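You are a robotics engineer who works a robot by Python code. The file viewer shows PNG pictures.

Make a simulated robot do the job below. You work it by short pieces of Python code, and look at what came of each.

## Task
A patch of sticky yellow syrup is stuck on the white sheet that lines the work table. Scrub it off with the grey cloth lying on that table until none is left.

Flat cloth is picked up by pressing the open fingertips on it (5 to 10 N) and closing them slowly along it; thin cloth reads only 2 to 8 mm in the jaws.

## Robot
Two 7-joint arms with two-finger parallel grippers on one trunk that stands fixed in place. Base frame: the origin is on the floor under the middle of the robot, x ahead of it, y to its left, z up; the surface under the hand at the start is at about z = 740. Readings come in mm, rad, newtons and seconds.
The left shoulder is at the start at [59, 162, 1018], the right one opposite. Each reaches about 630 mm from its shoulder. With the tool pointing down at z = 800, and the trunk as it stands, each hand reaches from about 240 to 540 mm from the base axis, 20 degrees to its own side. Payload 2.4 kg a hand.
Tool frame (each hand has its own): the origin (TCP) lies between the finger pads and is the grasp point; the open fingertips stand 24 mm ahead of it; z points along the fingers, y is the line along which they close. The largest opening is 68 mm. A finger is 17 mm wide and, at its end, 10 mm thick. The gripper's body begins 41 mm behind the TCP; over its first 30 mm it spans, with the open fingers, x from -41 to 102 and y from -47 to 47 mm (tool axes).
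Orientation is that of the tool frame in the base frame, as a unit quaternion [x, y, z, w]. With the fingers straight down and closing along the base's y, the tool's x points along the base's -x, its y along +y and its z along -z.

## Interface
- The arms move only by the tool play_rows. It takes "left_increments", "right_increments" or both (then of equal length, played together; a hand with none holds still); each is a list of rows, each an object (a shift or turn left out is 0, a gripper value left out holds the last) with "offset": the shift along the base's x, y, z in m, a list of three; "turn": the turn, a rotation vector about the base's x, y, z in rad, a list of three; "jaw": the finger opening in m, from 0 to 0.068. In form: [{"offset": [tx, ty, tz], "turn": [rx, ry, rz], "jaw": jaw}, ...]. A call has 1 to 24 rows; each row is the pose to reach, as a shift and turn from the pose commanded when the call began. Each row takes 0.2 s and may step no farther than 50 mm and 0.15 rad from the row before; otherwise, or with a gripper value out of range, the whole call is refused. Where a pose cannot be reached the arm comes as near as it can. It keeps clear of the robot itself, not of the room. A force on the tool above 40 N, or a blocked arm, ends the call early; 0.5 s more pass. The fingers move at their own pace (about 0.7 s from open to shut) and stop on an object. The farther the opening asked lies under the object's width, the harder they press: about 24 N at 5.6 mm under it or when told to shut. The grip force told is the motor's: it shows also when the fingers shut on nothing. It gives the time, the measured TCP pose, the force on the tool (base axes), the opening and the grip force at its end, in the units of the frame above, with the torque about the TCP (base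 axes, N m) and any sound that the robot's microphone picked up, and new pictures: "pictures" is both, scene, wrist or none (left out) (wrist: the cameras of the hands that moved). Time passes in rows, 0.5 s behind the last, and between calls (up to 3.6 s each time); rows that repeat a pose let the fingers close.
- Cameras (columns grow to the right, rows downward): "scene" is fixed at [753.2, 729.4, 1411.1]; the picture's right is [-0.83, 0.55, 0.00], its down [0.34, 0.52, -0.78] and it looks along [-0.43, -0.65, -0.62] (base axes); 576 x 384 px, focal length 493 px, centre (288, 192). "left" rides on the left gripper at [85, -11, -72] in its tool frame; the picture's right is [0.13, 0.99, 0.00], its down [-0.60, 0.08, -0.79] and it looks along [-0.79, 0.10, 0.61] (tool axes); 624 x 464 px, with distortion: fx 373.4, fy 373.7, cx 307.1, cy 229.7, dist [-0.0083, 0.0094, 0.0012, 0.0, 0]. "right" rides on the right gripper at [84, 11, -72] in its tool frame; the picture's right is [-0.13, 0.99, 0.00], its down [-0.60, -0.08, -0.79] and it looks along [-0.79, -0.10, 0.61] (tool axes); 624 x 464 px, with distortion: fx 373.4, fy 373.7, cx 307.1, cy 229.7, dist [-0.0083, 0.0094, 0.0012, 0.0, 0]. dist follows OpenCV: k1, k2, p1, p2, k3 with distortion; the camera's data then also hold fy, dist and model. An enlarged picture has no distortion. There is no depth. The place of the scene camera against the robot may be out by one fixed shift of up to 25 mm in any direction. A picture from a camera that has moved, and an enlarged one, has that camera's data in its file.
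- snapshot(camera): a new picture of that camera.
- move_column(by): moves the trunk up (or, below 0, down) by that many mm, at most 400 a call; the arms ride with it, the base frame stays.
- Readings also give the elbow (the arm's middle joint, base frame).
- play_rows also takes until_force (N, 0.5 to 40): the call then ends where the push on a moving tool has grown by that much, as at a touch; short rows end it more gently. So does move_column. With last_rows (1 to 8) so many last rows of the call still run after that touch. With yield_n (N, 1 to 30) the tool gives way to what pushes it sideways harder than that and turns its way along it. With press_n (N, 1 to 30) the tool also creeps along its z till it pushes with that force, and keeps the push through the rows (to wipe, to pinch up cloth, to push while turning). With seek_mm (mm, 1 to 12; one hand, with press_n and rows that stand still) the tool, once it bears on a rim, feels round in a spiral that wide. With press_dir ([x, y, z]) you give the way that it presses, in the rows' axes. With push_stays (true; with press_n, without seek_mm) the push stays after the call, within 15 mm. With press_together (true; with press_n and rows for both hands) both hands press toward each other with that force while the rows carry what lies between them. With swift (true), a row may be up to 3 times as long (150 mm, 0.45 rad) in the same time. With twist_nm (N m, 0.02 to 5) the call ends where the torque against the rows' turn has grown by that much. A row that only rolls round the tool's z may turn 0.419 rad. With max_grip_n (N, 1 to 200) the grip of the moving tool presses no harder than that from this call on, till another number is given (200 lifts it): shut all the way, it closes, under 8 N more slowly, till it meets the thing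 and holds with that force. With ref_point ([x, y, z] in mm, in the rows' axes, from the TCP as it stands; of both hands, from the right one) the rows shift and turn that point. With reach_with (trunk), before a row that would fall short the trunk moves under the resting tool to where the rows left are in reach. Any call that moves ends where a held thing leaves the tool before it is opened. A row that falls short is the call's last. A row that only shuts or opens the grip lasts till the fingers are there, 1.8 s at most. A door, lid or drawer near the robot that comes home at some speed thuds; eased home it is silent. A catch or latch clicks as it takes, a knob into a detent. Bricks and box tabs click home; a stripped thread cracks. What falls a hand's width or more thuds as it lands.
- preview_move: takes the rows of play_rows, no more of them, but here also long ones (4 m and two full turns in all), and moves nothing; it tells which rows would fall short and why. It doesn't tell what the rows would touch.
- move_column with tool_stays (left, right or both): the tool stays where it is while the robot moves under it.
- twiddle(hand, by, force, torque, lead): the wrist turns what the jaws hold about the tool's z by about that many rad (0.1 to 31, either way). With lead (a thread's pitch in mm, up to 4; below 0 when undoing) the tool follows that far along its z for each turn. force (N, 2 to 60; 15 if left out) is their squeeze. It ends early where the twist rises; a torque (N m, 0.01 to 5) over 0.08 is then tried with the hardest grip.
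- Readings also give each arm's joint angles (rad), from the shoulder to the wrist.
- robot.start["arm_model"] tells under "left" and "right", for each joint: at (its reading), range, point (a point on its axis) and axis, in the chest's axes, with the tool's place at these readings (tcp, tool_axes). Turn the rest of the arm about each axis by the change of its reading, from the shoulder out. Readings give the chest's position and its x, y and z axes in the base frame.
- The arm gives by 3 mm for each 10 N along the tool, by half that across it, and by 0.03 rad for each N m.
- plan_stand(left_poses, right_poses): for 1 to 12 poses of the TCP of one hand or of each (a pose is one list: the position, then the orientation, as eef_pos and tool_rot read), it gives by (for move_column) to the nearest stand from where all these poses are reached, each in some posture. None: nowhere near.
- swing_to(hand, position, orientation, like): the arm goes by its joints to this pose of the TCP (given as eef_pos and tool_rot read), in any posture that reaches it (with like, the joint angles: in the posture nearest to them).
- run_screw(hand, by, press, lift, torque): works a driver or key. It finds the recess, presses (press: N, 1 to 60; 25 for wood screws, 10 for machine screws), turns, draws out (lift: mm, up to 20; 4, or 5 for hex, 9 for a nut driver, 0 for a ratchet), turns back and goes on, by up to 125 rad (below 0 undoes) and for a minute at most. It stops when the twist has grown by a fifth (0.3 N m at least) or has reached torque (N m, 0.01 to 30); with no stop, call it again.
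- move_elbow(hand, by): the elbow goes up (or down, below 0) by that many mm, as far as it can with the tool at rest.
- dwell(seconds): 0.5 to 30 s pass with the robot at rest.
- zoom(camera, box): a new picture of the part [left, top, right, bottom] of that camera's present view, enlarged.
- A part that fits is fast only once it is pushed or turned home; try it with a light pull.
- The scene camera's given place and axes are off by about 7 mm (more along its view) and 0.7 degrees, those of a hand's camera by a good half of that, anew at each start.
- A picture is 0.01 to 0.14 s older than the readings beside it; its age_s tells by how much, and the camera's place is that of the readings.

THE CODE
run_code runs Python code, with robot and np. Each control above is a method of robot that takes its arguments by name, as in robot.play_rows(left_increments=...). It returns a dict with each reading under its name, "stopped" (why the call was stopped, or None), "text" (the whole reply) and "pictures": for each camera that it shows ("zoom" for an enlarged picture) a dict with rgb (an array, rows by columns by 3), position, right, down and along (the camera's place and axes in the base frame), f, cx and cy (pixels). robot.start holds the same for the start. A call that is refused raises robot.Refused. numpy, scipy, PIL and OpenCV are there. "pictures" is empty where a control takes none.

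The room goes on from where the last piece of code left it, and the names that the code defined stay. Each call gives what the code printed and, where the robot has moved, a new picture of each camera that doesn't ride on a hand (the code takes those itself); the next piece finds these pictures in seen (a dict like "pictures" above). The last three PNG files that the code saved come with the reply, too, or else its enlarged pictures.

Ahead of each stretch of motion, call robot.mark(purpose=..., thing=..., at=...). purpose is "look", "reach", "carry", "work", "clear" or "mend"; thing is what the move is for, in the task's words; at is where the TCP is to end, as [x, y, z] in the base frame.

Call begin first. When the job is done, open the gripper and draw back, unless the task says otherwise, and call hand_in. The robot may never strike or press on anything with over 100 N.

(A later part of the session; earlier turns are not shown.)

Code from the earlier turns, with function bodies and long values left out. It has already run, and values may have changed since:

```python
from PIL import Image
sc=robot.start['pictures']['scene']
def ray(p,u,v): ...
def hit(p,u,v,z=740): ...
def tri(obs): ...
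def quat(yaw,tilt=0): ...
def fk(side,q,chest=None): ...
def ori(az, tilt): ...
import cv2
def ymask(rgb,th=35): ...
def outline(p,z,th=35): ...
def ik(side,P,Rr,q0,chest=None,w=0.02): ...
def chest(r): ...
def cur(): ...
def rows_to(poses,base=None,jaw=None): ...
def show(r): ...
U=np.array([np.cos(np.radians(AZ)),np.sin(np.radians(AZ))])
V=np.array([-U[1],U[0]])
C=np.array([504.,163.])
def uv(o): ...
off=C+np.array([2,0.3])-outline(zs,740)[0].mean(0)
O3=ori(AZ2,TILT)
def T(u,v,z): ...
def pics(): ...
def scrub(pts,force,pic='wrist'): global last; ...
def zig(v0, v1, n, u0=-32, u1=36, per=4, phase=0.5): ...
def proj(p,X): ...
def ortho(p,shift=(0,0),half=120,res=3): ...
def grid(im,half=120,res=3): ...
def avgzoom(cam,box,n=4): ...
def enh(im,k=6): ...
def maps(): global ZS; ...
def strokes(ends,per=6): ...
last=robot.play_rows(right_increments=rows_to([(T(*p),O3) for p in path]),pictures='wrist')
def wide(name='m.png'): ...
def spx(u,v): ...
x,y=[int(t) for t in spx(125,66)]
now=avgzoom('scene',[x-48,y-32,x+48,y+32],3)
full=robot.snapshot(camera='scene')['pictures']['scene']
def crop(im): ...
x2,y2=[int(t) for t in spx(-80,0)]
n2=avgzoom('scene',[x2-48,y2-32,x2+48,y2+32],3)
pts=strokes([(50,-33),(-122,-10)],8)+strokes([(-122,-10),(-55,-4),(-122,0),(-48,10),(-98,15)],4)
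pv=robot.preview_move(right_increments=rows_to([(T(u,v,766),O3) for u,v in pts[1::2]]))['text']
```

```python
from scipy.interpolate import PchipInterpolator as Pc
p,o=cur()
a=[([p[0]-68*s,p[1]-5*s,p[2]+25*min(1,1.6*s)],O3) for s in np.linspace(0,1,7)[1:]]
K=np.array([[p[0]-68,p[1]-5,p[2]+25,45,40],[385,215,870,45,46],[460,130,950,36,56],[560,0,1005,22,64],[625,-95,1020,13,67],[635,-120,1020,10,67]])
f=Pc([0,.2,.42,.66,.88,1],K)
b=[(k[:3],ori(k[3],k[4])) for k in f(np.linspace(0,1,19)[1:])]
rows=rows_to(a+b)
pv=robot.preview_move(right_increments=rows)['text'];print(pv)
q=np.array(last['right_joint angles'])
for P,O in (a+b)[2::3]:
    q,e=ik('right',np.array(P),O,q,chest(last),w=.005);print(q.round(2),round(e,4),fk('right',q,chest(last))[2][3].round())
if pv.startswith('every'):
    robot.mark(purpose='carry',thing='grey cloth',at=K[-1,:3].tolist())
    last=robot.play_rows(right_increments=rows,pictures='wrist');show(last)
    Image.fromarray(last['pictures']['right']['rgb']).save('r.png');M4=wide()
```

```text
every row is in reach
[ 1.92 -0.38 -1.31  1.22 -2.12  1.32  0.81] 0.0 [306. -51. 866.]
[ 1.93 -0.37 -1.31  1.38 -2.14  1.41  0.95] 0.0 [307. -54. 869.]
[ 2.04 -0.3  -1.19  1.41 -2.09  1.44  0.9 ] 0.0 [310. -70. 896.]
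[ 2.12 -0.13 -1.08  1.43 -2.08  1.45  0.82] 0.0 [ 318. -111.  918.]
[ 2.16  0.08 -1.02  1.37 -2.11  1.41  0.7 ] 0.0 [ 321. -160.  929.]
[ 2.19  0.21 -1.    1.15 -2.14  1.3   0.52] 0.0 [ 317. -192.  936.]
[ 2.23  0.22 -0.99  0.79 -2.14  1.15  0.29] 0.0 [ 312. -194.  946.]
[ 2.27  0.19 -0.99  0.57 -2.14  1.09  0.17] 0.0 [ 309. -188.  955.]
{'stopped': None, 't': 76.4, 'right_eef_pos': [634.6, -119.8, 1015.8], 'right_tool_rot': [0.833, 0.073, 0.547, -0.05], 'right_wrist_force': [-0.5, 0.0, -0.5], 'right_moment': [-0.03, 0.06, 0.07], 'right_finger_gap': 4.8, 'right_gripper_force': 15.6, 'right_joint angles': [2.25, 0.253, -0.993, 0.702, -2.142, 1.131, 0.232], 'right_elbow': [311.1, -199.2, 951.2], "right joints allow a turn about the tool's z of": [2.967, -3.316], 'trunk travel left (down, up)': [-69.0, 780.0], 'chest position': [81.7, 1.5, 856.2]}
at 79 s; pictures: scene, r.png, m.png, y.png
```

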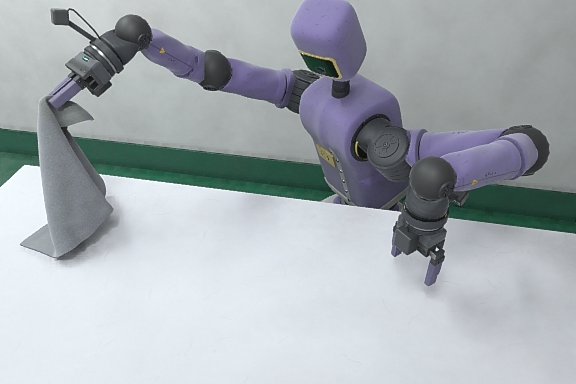

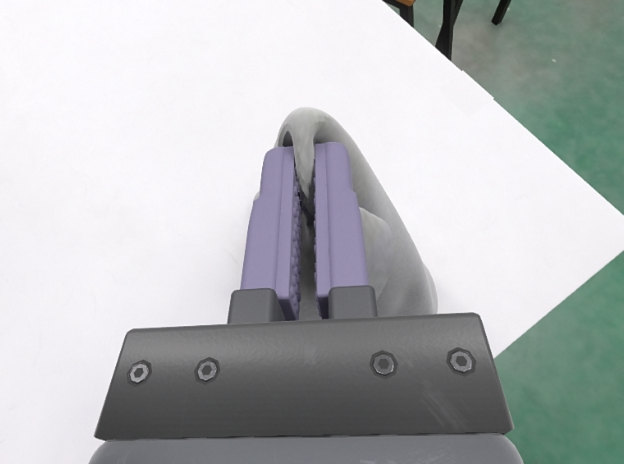

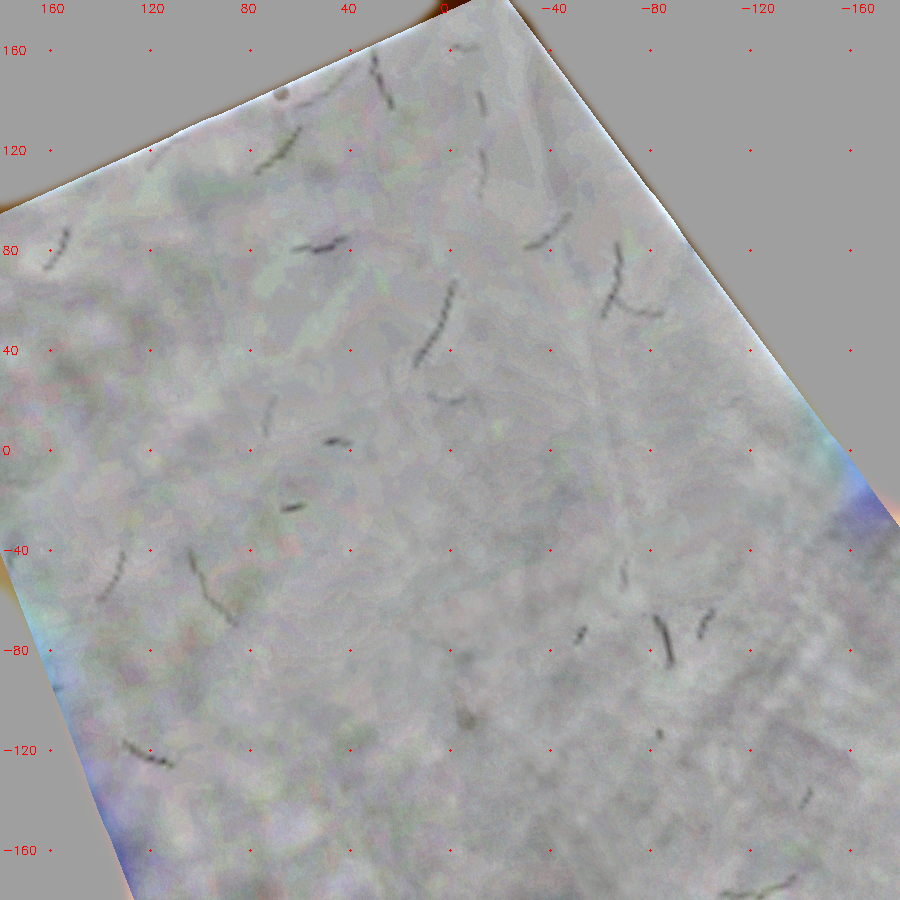

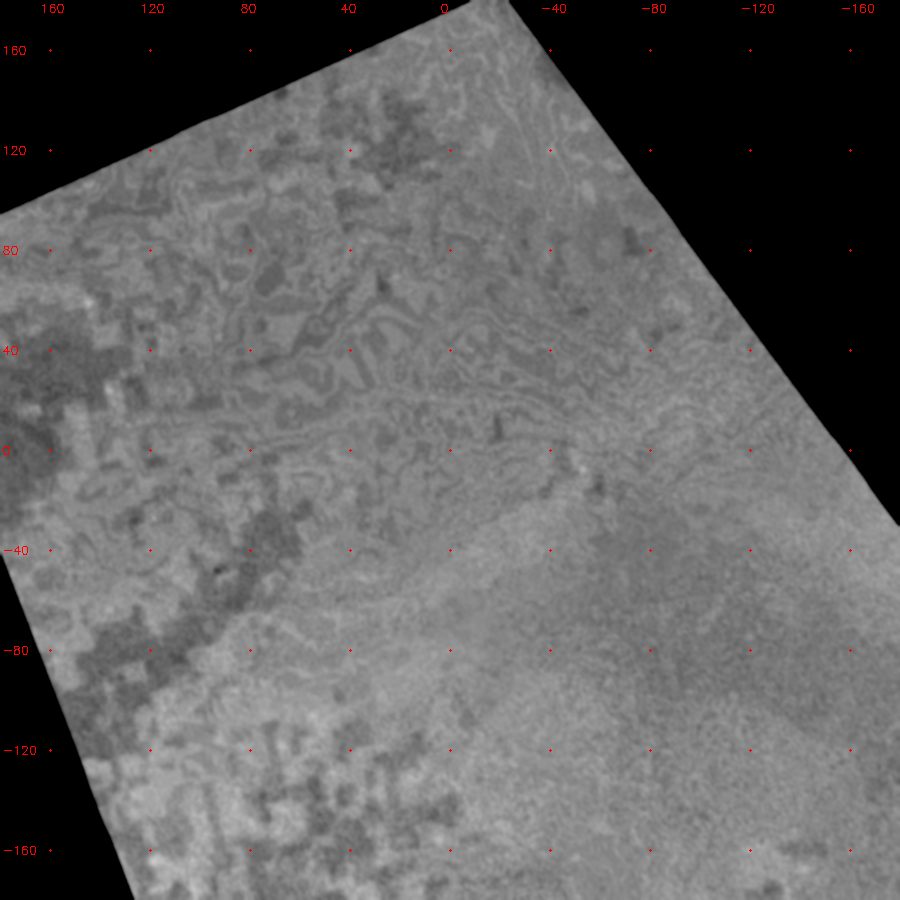

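```python
tiles=[]
for y0 in (192,256,320):
    row=[]
    for x0 in (80,176,272):
        pz=avgzoom('scene',[x0,y0,x0+96,y0+64],1);im=pz['rgb'].astype(np.float32)
        yy=cv2.GaussianBlur((im[...,0]+im[...,1])/2-im[...,2],(0,0),1.5);m=cv2.erode((im.mean(2)>150).astype(np.uint8),np.ones((15,15)))>0
        d=np.where(m,yy-np.median(yy[m]),0);k=np.unravel_index(d.argmax(),d.shape);print(x0,y0,round(float(d.max()),1),k)
        row.append(im)
    tiles.append(np.hstack(row))
M=np.vstack(tiles);Image.fromarray(M.astype(np.uint8)).save('a.png')
Image.fromarray(np.clip(np.hstack([enh(t,8) for t in np.hsplit(tiles[2],3)]),0,255).astype(np.uint8)).save('b.png')
for px in ((20,244),(58,259),(112,209),(105,180)): print(hit(sc,*px)[:2]+off)
```

```text
80 192 3.6 (np.int64(365), np.int64(105))
176 192 2.6 (np.int64(90), np.int64(464))
272 192 2.8 (np.int64(123), np.int64(453))
80 256 3.6 (np.int64(3), np.int64(73))
176 256 2.3 (np.int64(299), np.int64(248))
272 256 2.7 (np.int64(341), np.int64(244))
80 320 2.0 (np.int64(335), np.int64(218))
176 320 2.9 (np.int64(338), np.int64(0))
272 320 2.6 (np.int64(383), np.int64(520))
[ 793.65451826 -123.06685346]
[742.53991192 -41.3726176 ]
[ 612.44364477 -127.37577095]
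[ 593.23550912 -235.45619851]
at 79 s; pictures: a.png, b.png
```

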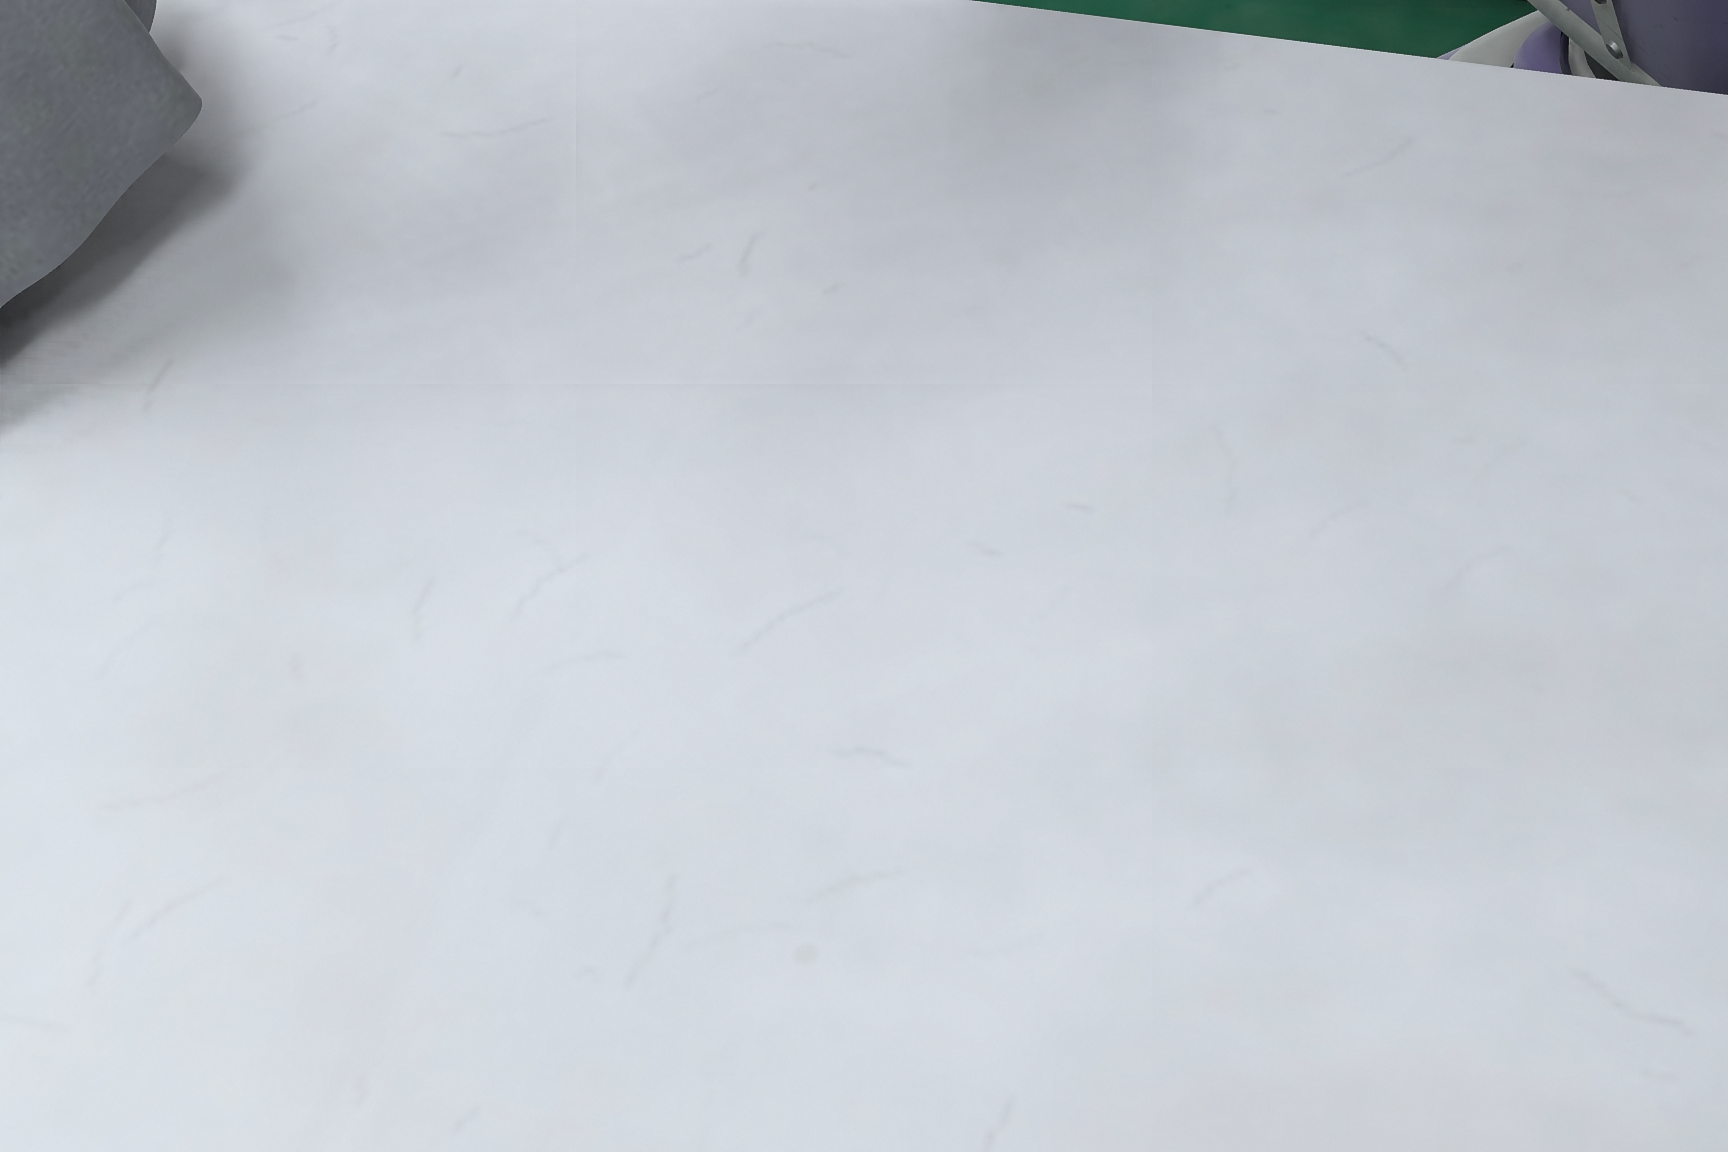

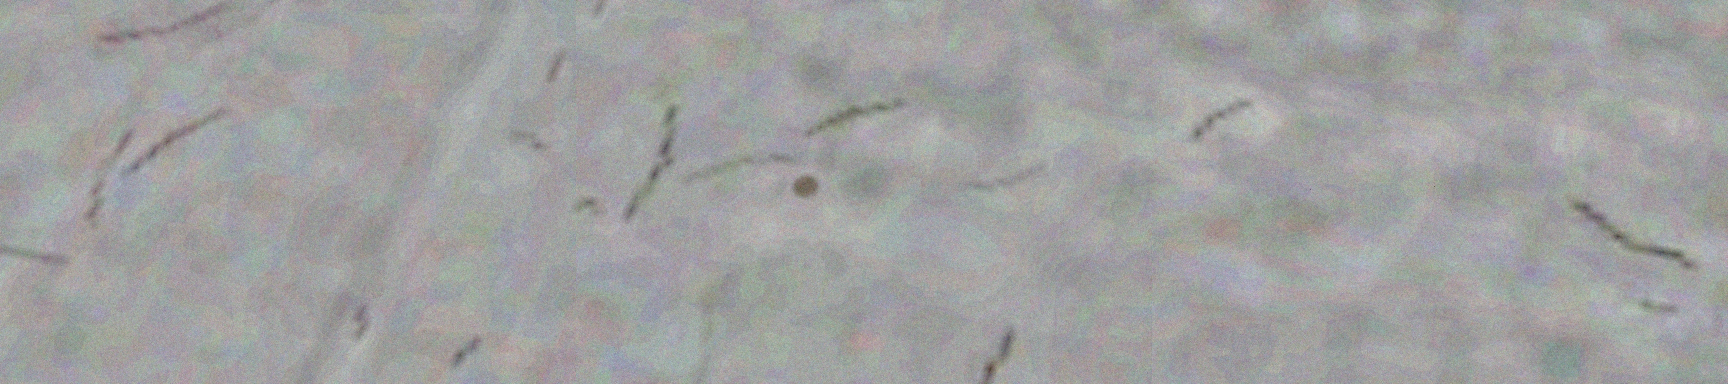

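```python
p,o=cur()
K=np.array([[*p,10,66.5],[668,-108,945,10,65],[684,-96,870,10,62],[680,-88,800,10,58]])
f=Pc([0,.34,.68,1],K);t=np.linspace(0,1,15)[1:]
rows=rows_to([(k[:3],ori(k[3],k[4])) for k in f(t*t*(3-2*t))])
pv=robot.preview_move(right_increments=rows)['text'];print(pv)
if pv.startswith('every'):
    robot.mark(purpose='carry',thing='grey cloth',at=K[-1,:3].tolist())
    last=robot.play_rows(right_increments=rows,pictures='wrist');show(last)
    Image.fromarray(last['pictures']['right']['rgb']).save('r.png')
    Image.fromarray(robot.zoom(camera='scene',box=[0,130,240,290])['pictures']['zoom']['rgb']).save('a.png')
```

```text
every row is in reach
{'stopped': None, 't': 82.7, 'right_eef_pos': [679.7, -86.1, 798.6], 'right_tool_rot': [0.871, 0.078, 0.483, -0.041], 'right_wrist_force': [0.3, 0.0, 0.5], 'right_moment': [-0.01, -0.03, 0.04], 'right_finger_gap': 4.8, 'right_gripper_force': 15.7, 'right_joint angles': [1.82, 0.223, -1.131, 0.768, -2.283, 0.853, 0.405], 'right_elbow': [333.2, -191.3, 847.7], "right joints allow a turn about the tool's z of": [2.793, -3.491], 'trunk travel left (down, up)': [-69.0, 780.0], 'chest position': [81.8, 1.7, 856.2]}
at 83 s; pictures: scene, r.png, a.png
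```

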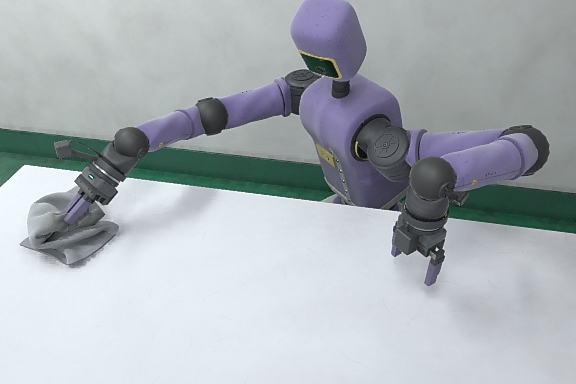

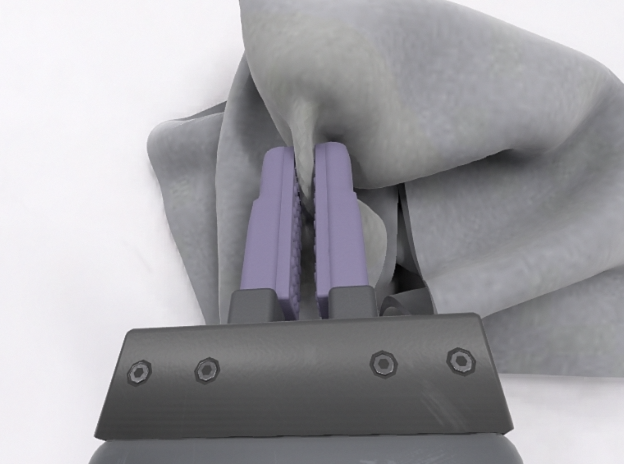

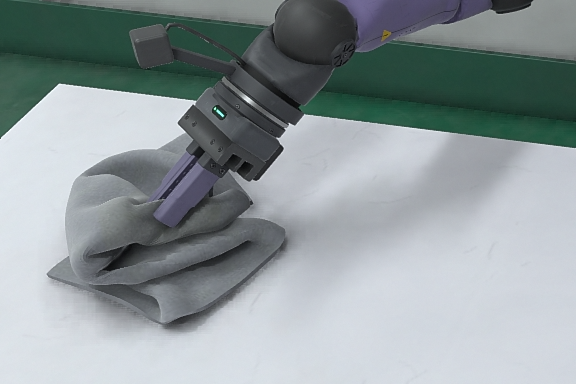

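```python
p,o=cur();E=np.array([560,-115,925.])
rows=[dict(jaw=0.03),dict(jaw=0.055),dict(jaw=0.068,offset=[-0.001,0,0.002])]
t=np.linspace(0,1,10)[1:]
rows+=rows_to([(p+(E-p)*np.array([s**1.3,s**1.3,s**0.85]),ori(10,58-13*s)) for s in t*t*(3-2*t)],jaw=0.068)
robot.mark(purpose='clear',thing='grey cloth',at=E.tolist())
last=robot.play_rows(right_increments=rows,pictures='wrist');print(last['text'])
Image.fromarray(last['pictures']['right']['rgb']).save('r.png')
Image.fromarray(robot.zoom(camera='scene',box=[0,150,351,384])['pictures']['zoom']['rgb']).save('a.png')
```

```text
t: 87.0
left_eef_pos: [243.4, 369.5, 813.2]
left_tool_rot: [0.0, 1.0, -0.002, -0.003]
left_wrist_force: [0.1, -0.4, 0.1]
left_moment: [0.01, -0.02, -0.01]
left_finger_gap: 68.3
left_gripper_force: 0.1
left_joint angles: [1.15, 2.157, -0.593, 2.047, 2.063, -1.672, 0.108]
left_elbow: [23.0, 373.3, 944.4]
right_eef_pos: [560.9, -115.9, 927.0]
right_tool_rot: [0.92, 0.077, 0.383, -0.033]
right_wrist_force: [-0.6, 0.1, -0.1]
right_moment: [-0.02, -0.01, 0.0]
right_finger_gap: 67.9
right_gripper_force: 0.0
right_joint angles: [2.093, 0.49, -1.025, 1.309, -2.026, 1.581, 0.543]
right_elbow: [309.2, -255.0, 910.4]
right joints allow a turn about the tool's z of: [2.793, -3.491]
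trunk travel left (down, up): [-69.0, 780.0]
chest position: [81.4, 1.5, 856.2]
chest axes: [[0.95, -0.0004, -0.3123], [0.0, 1.0, -0.0014], [0.3123, 0.0013, 0.95]]
at 87 s; pictures: scene, r.png, a.png
```

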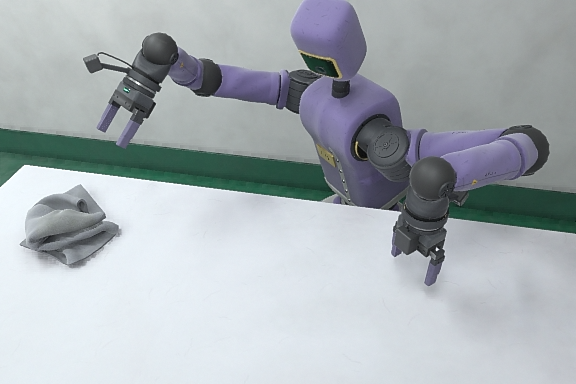

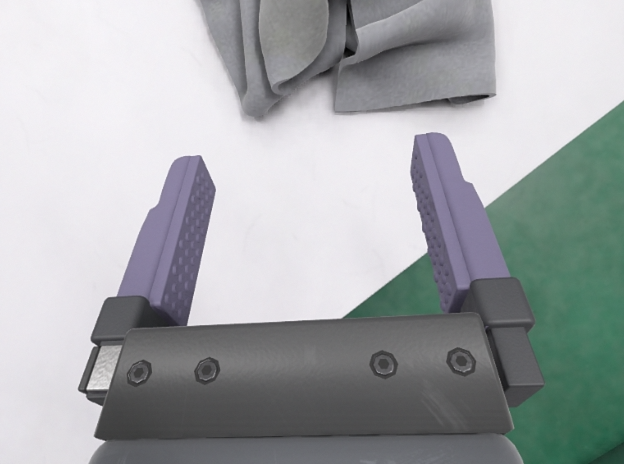

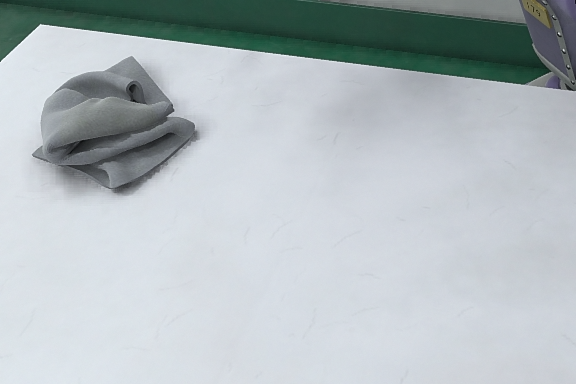

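Request:
hand_in()

```text
Handed in.
```

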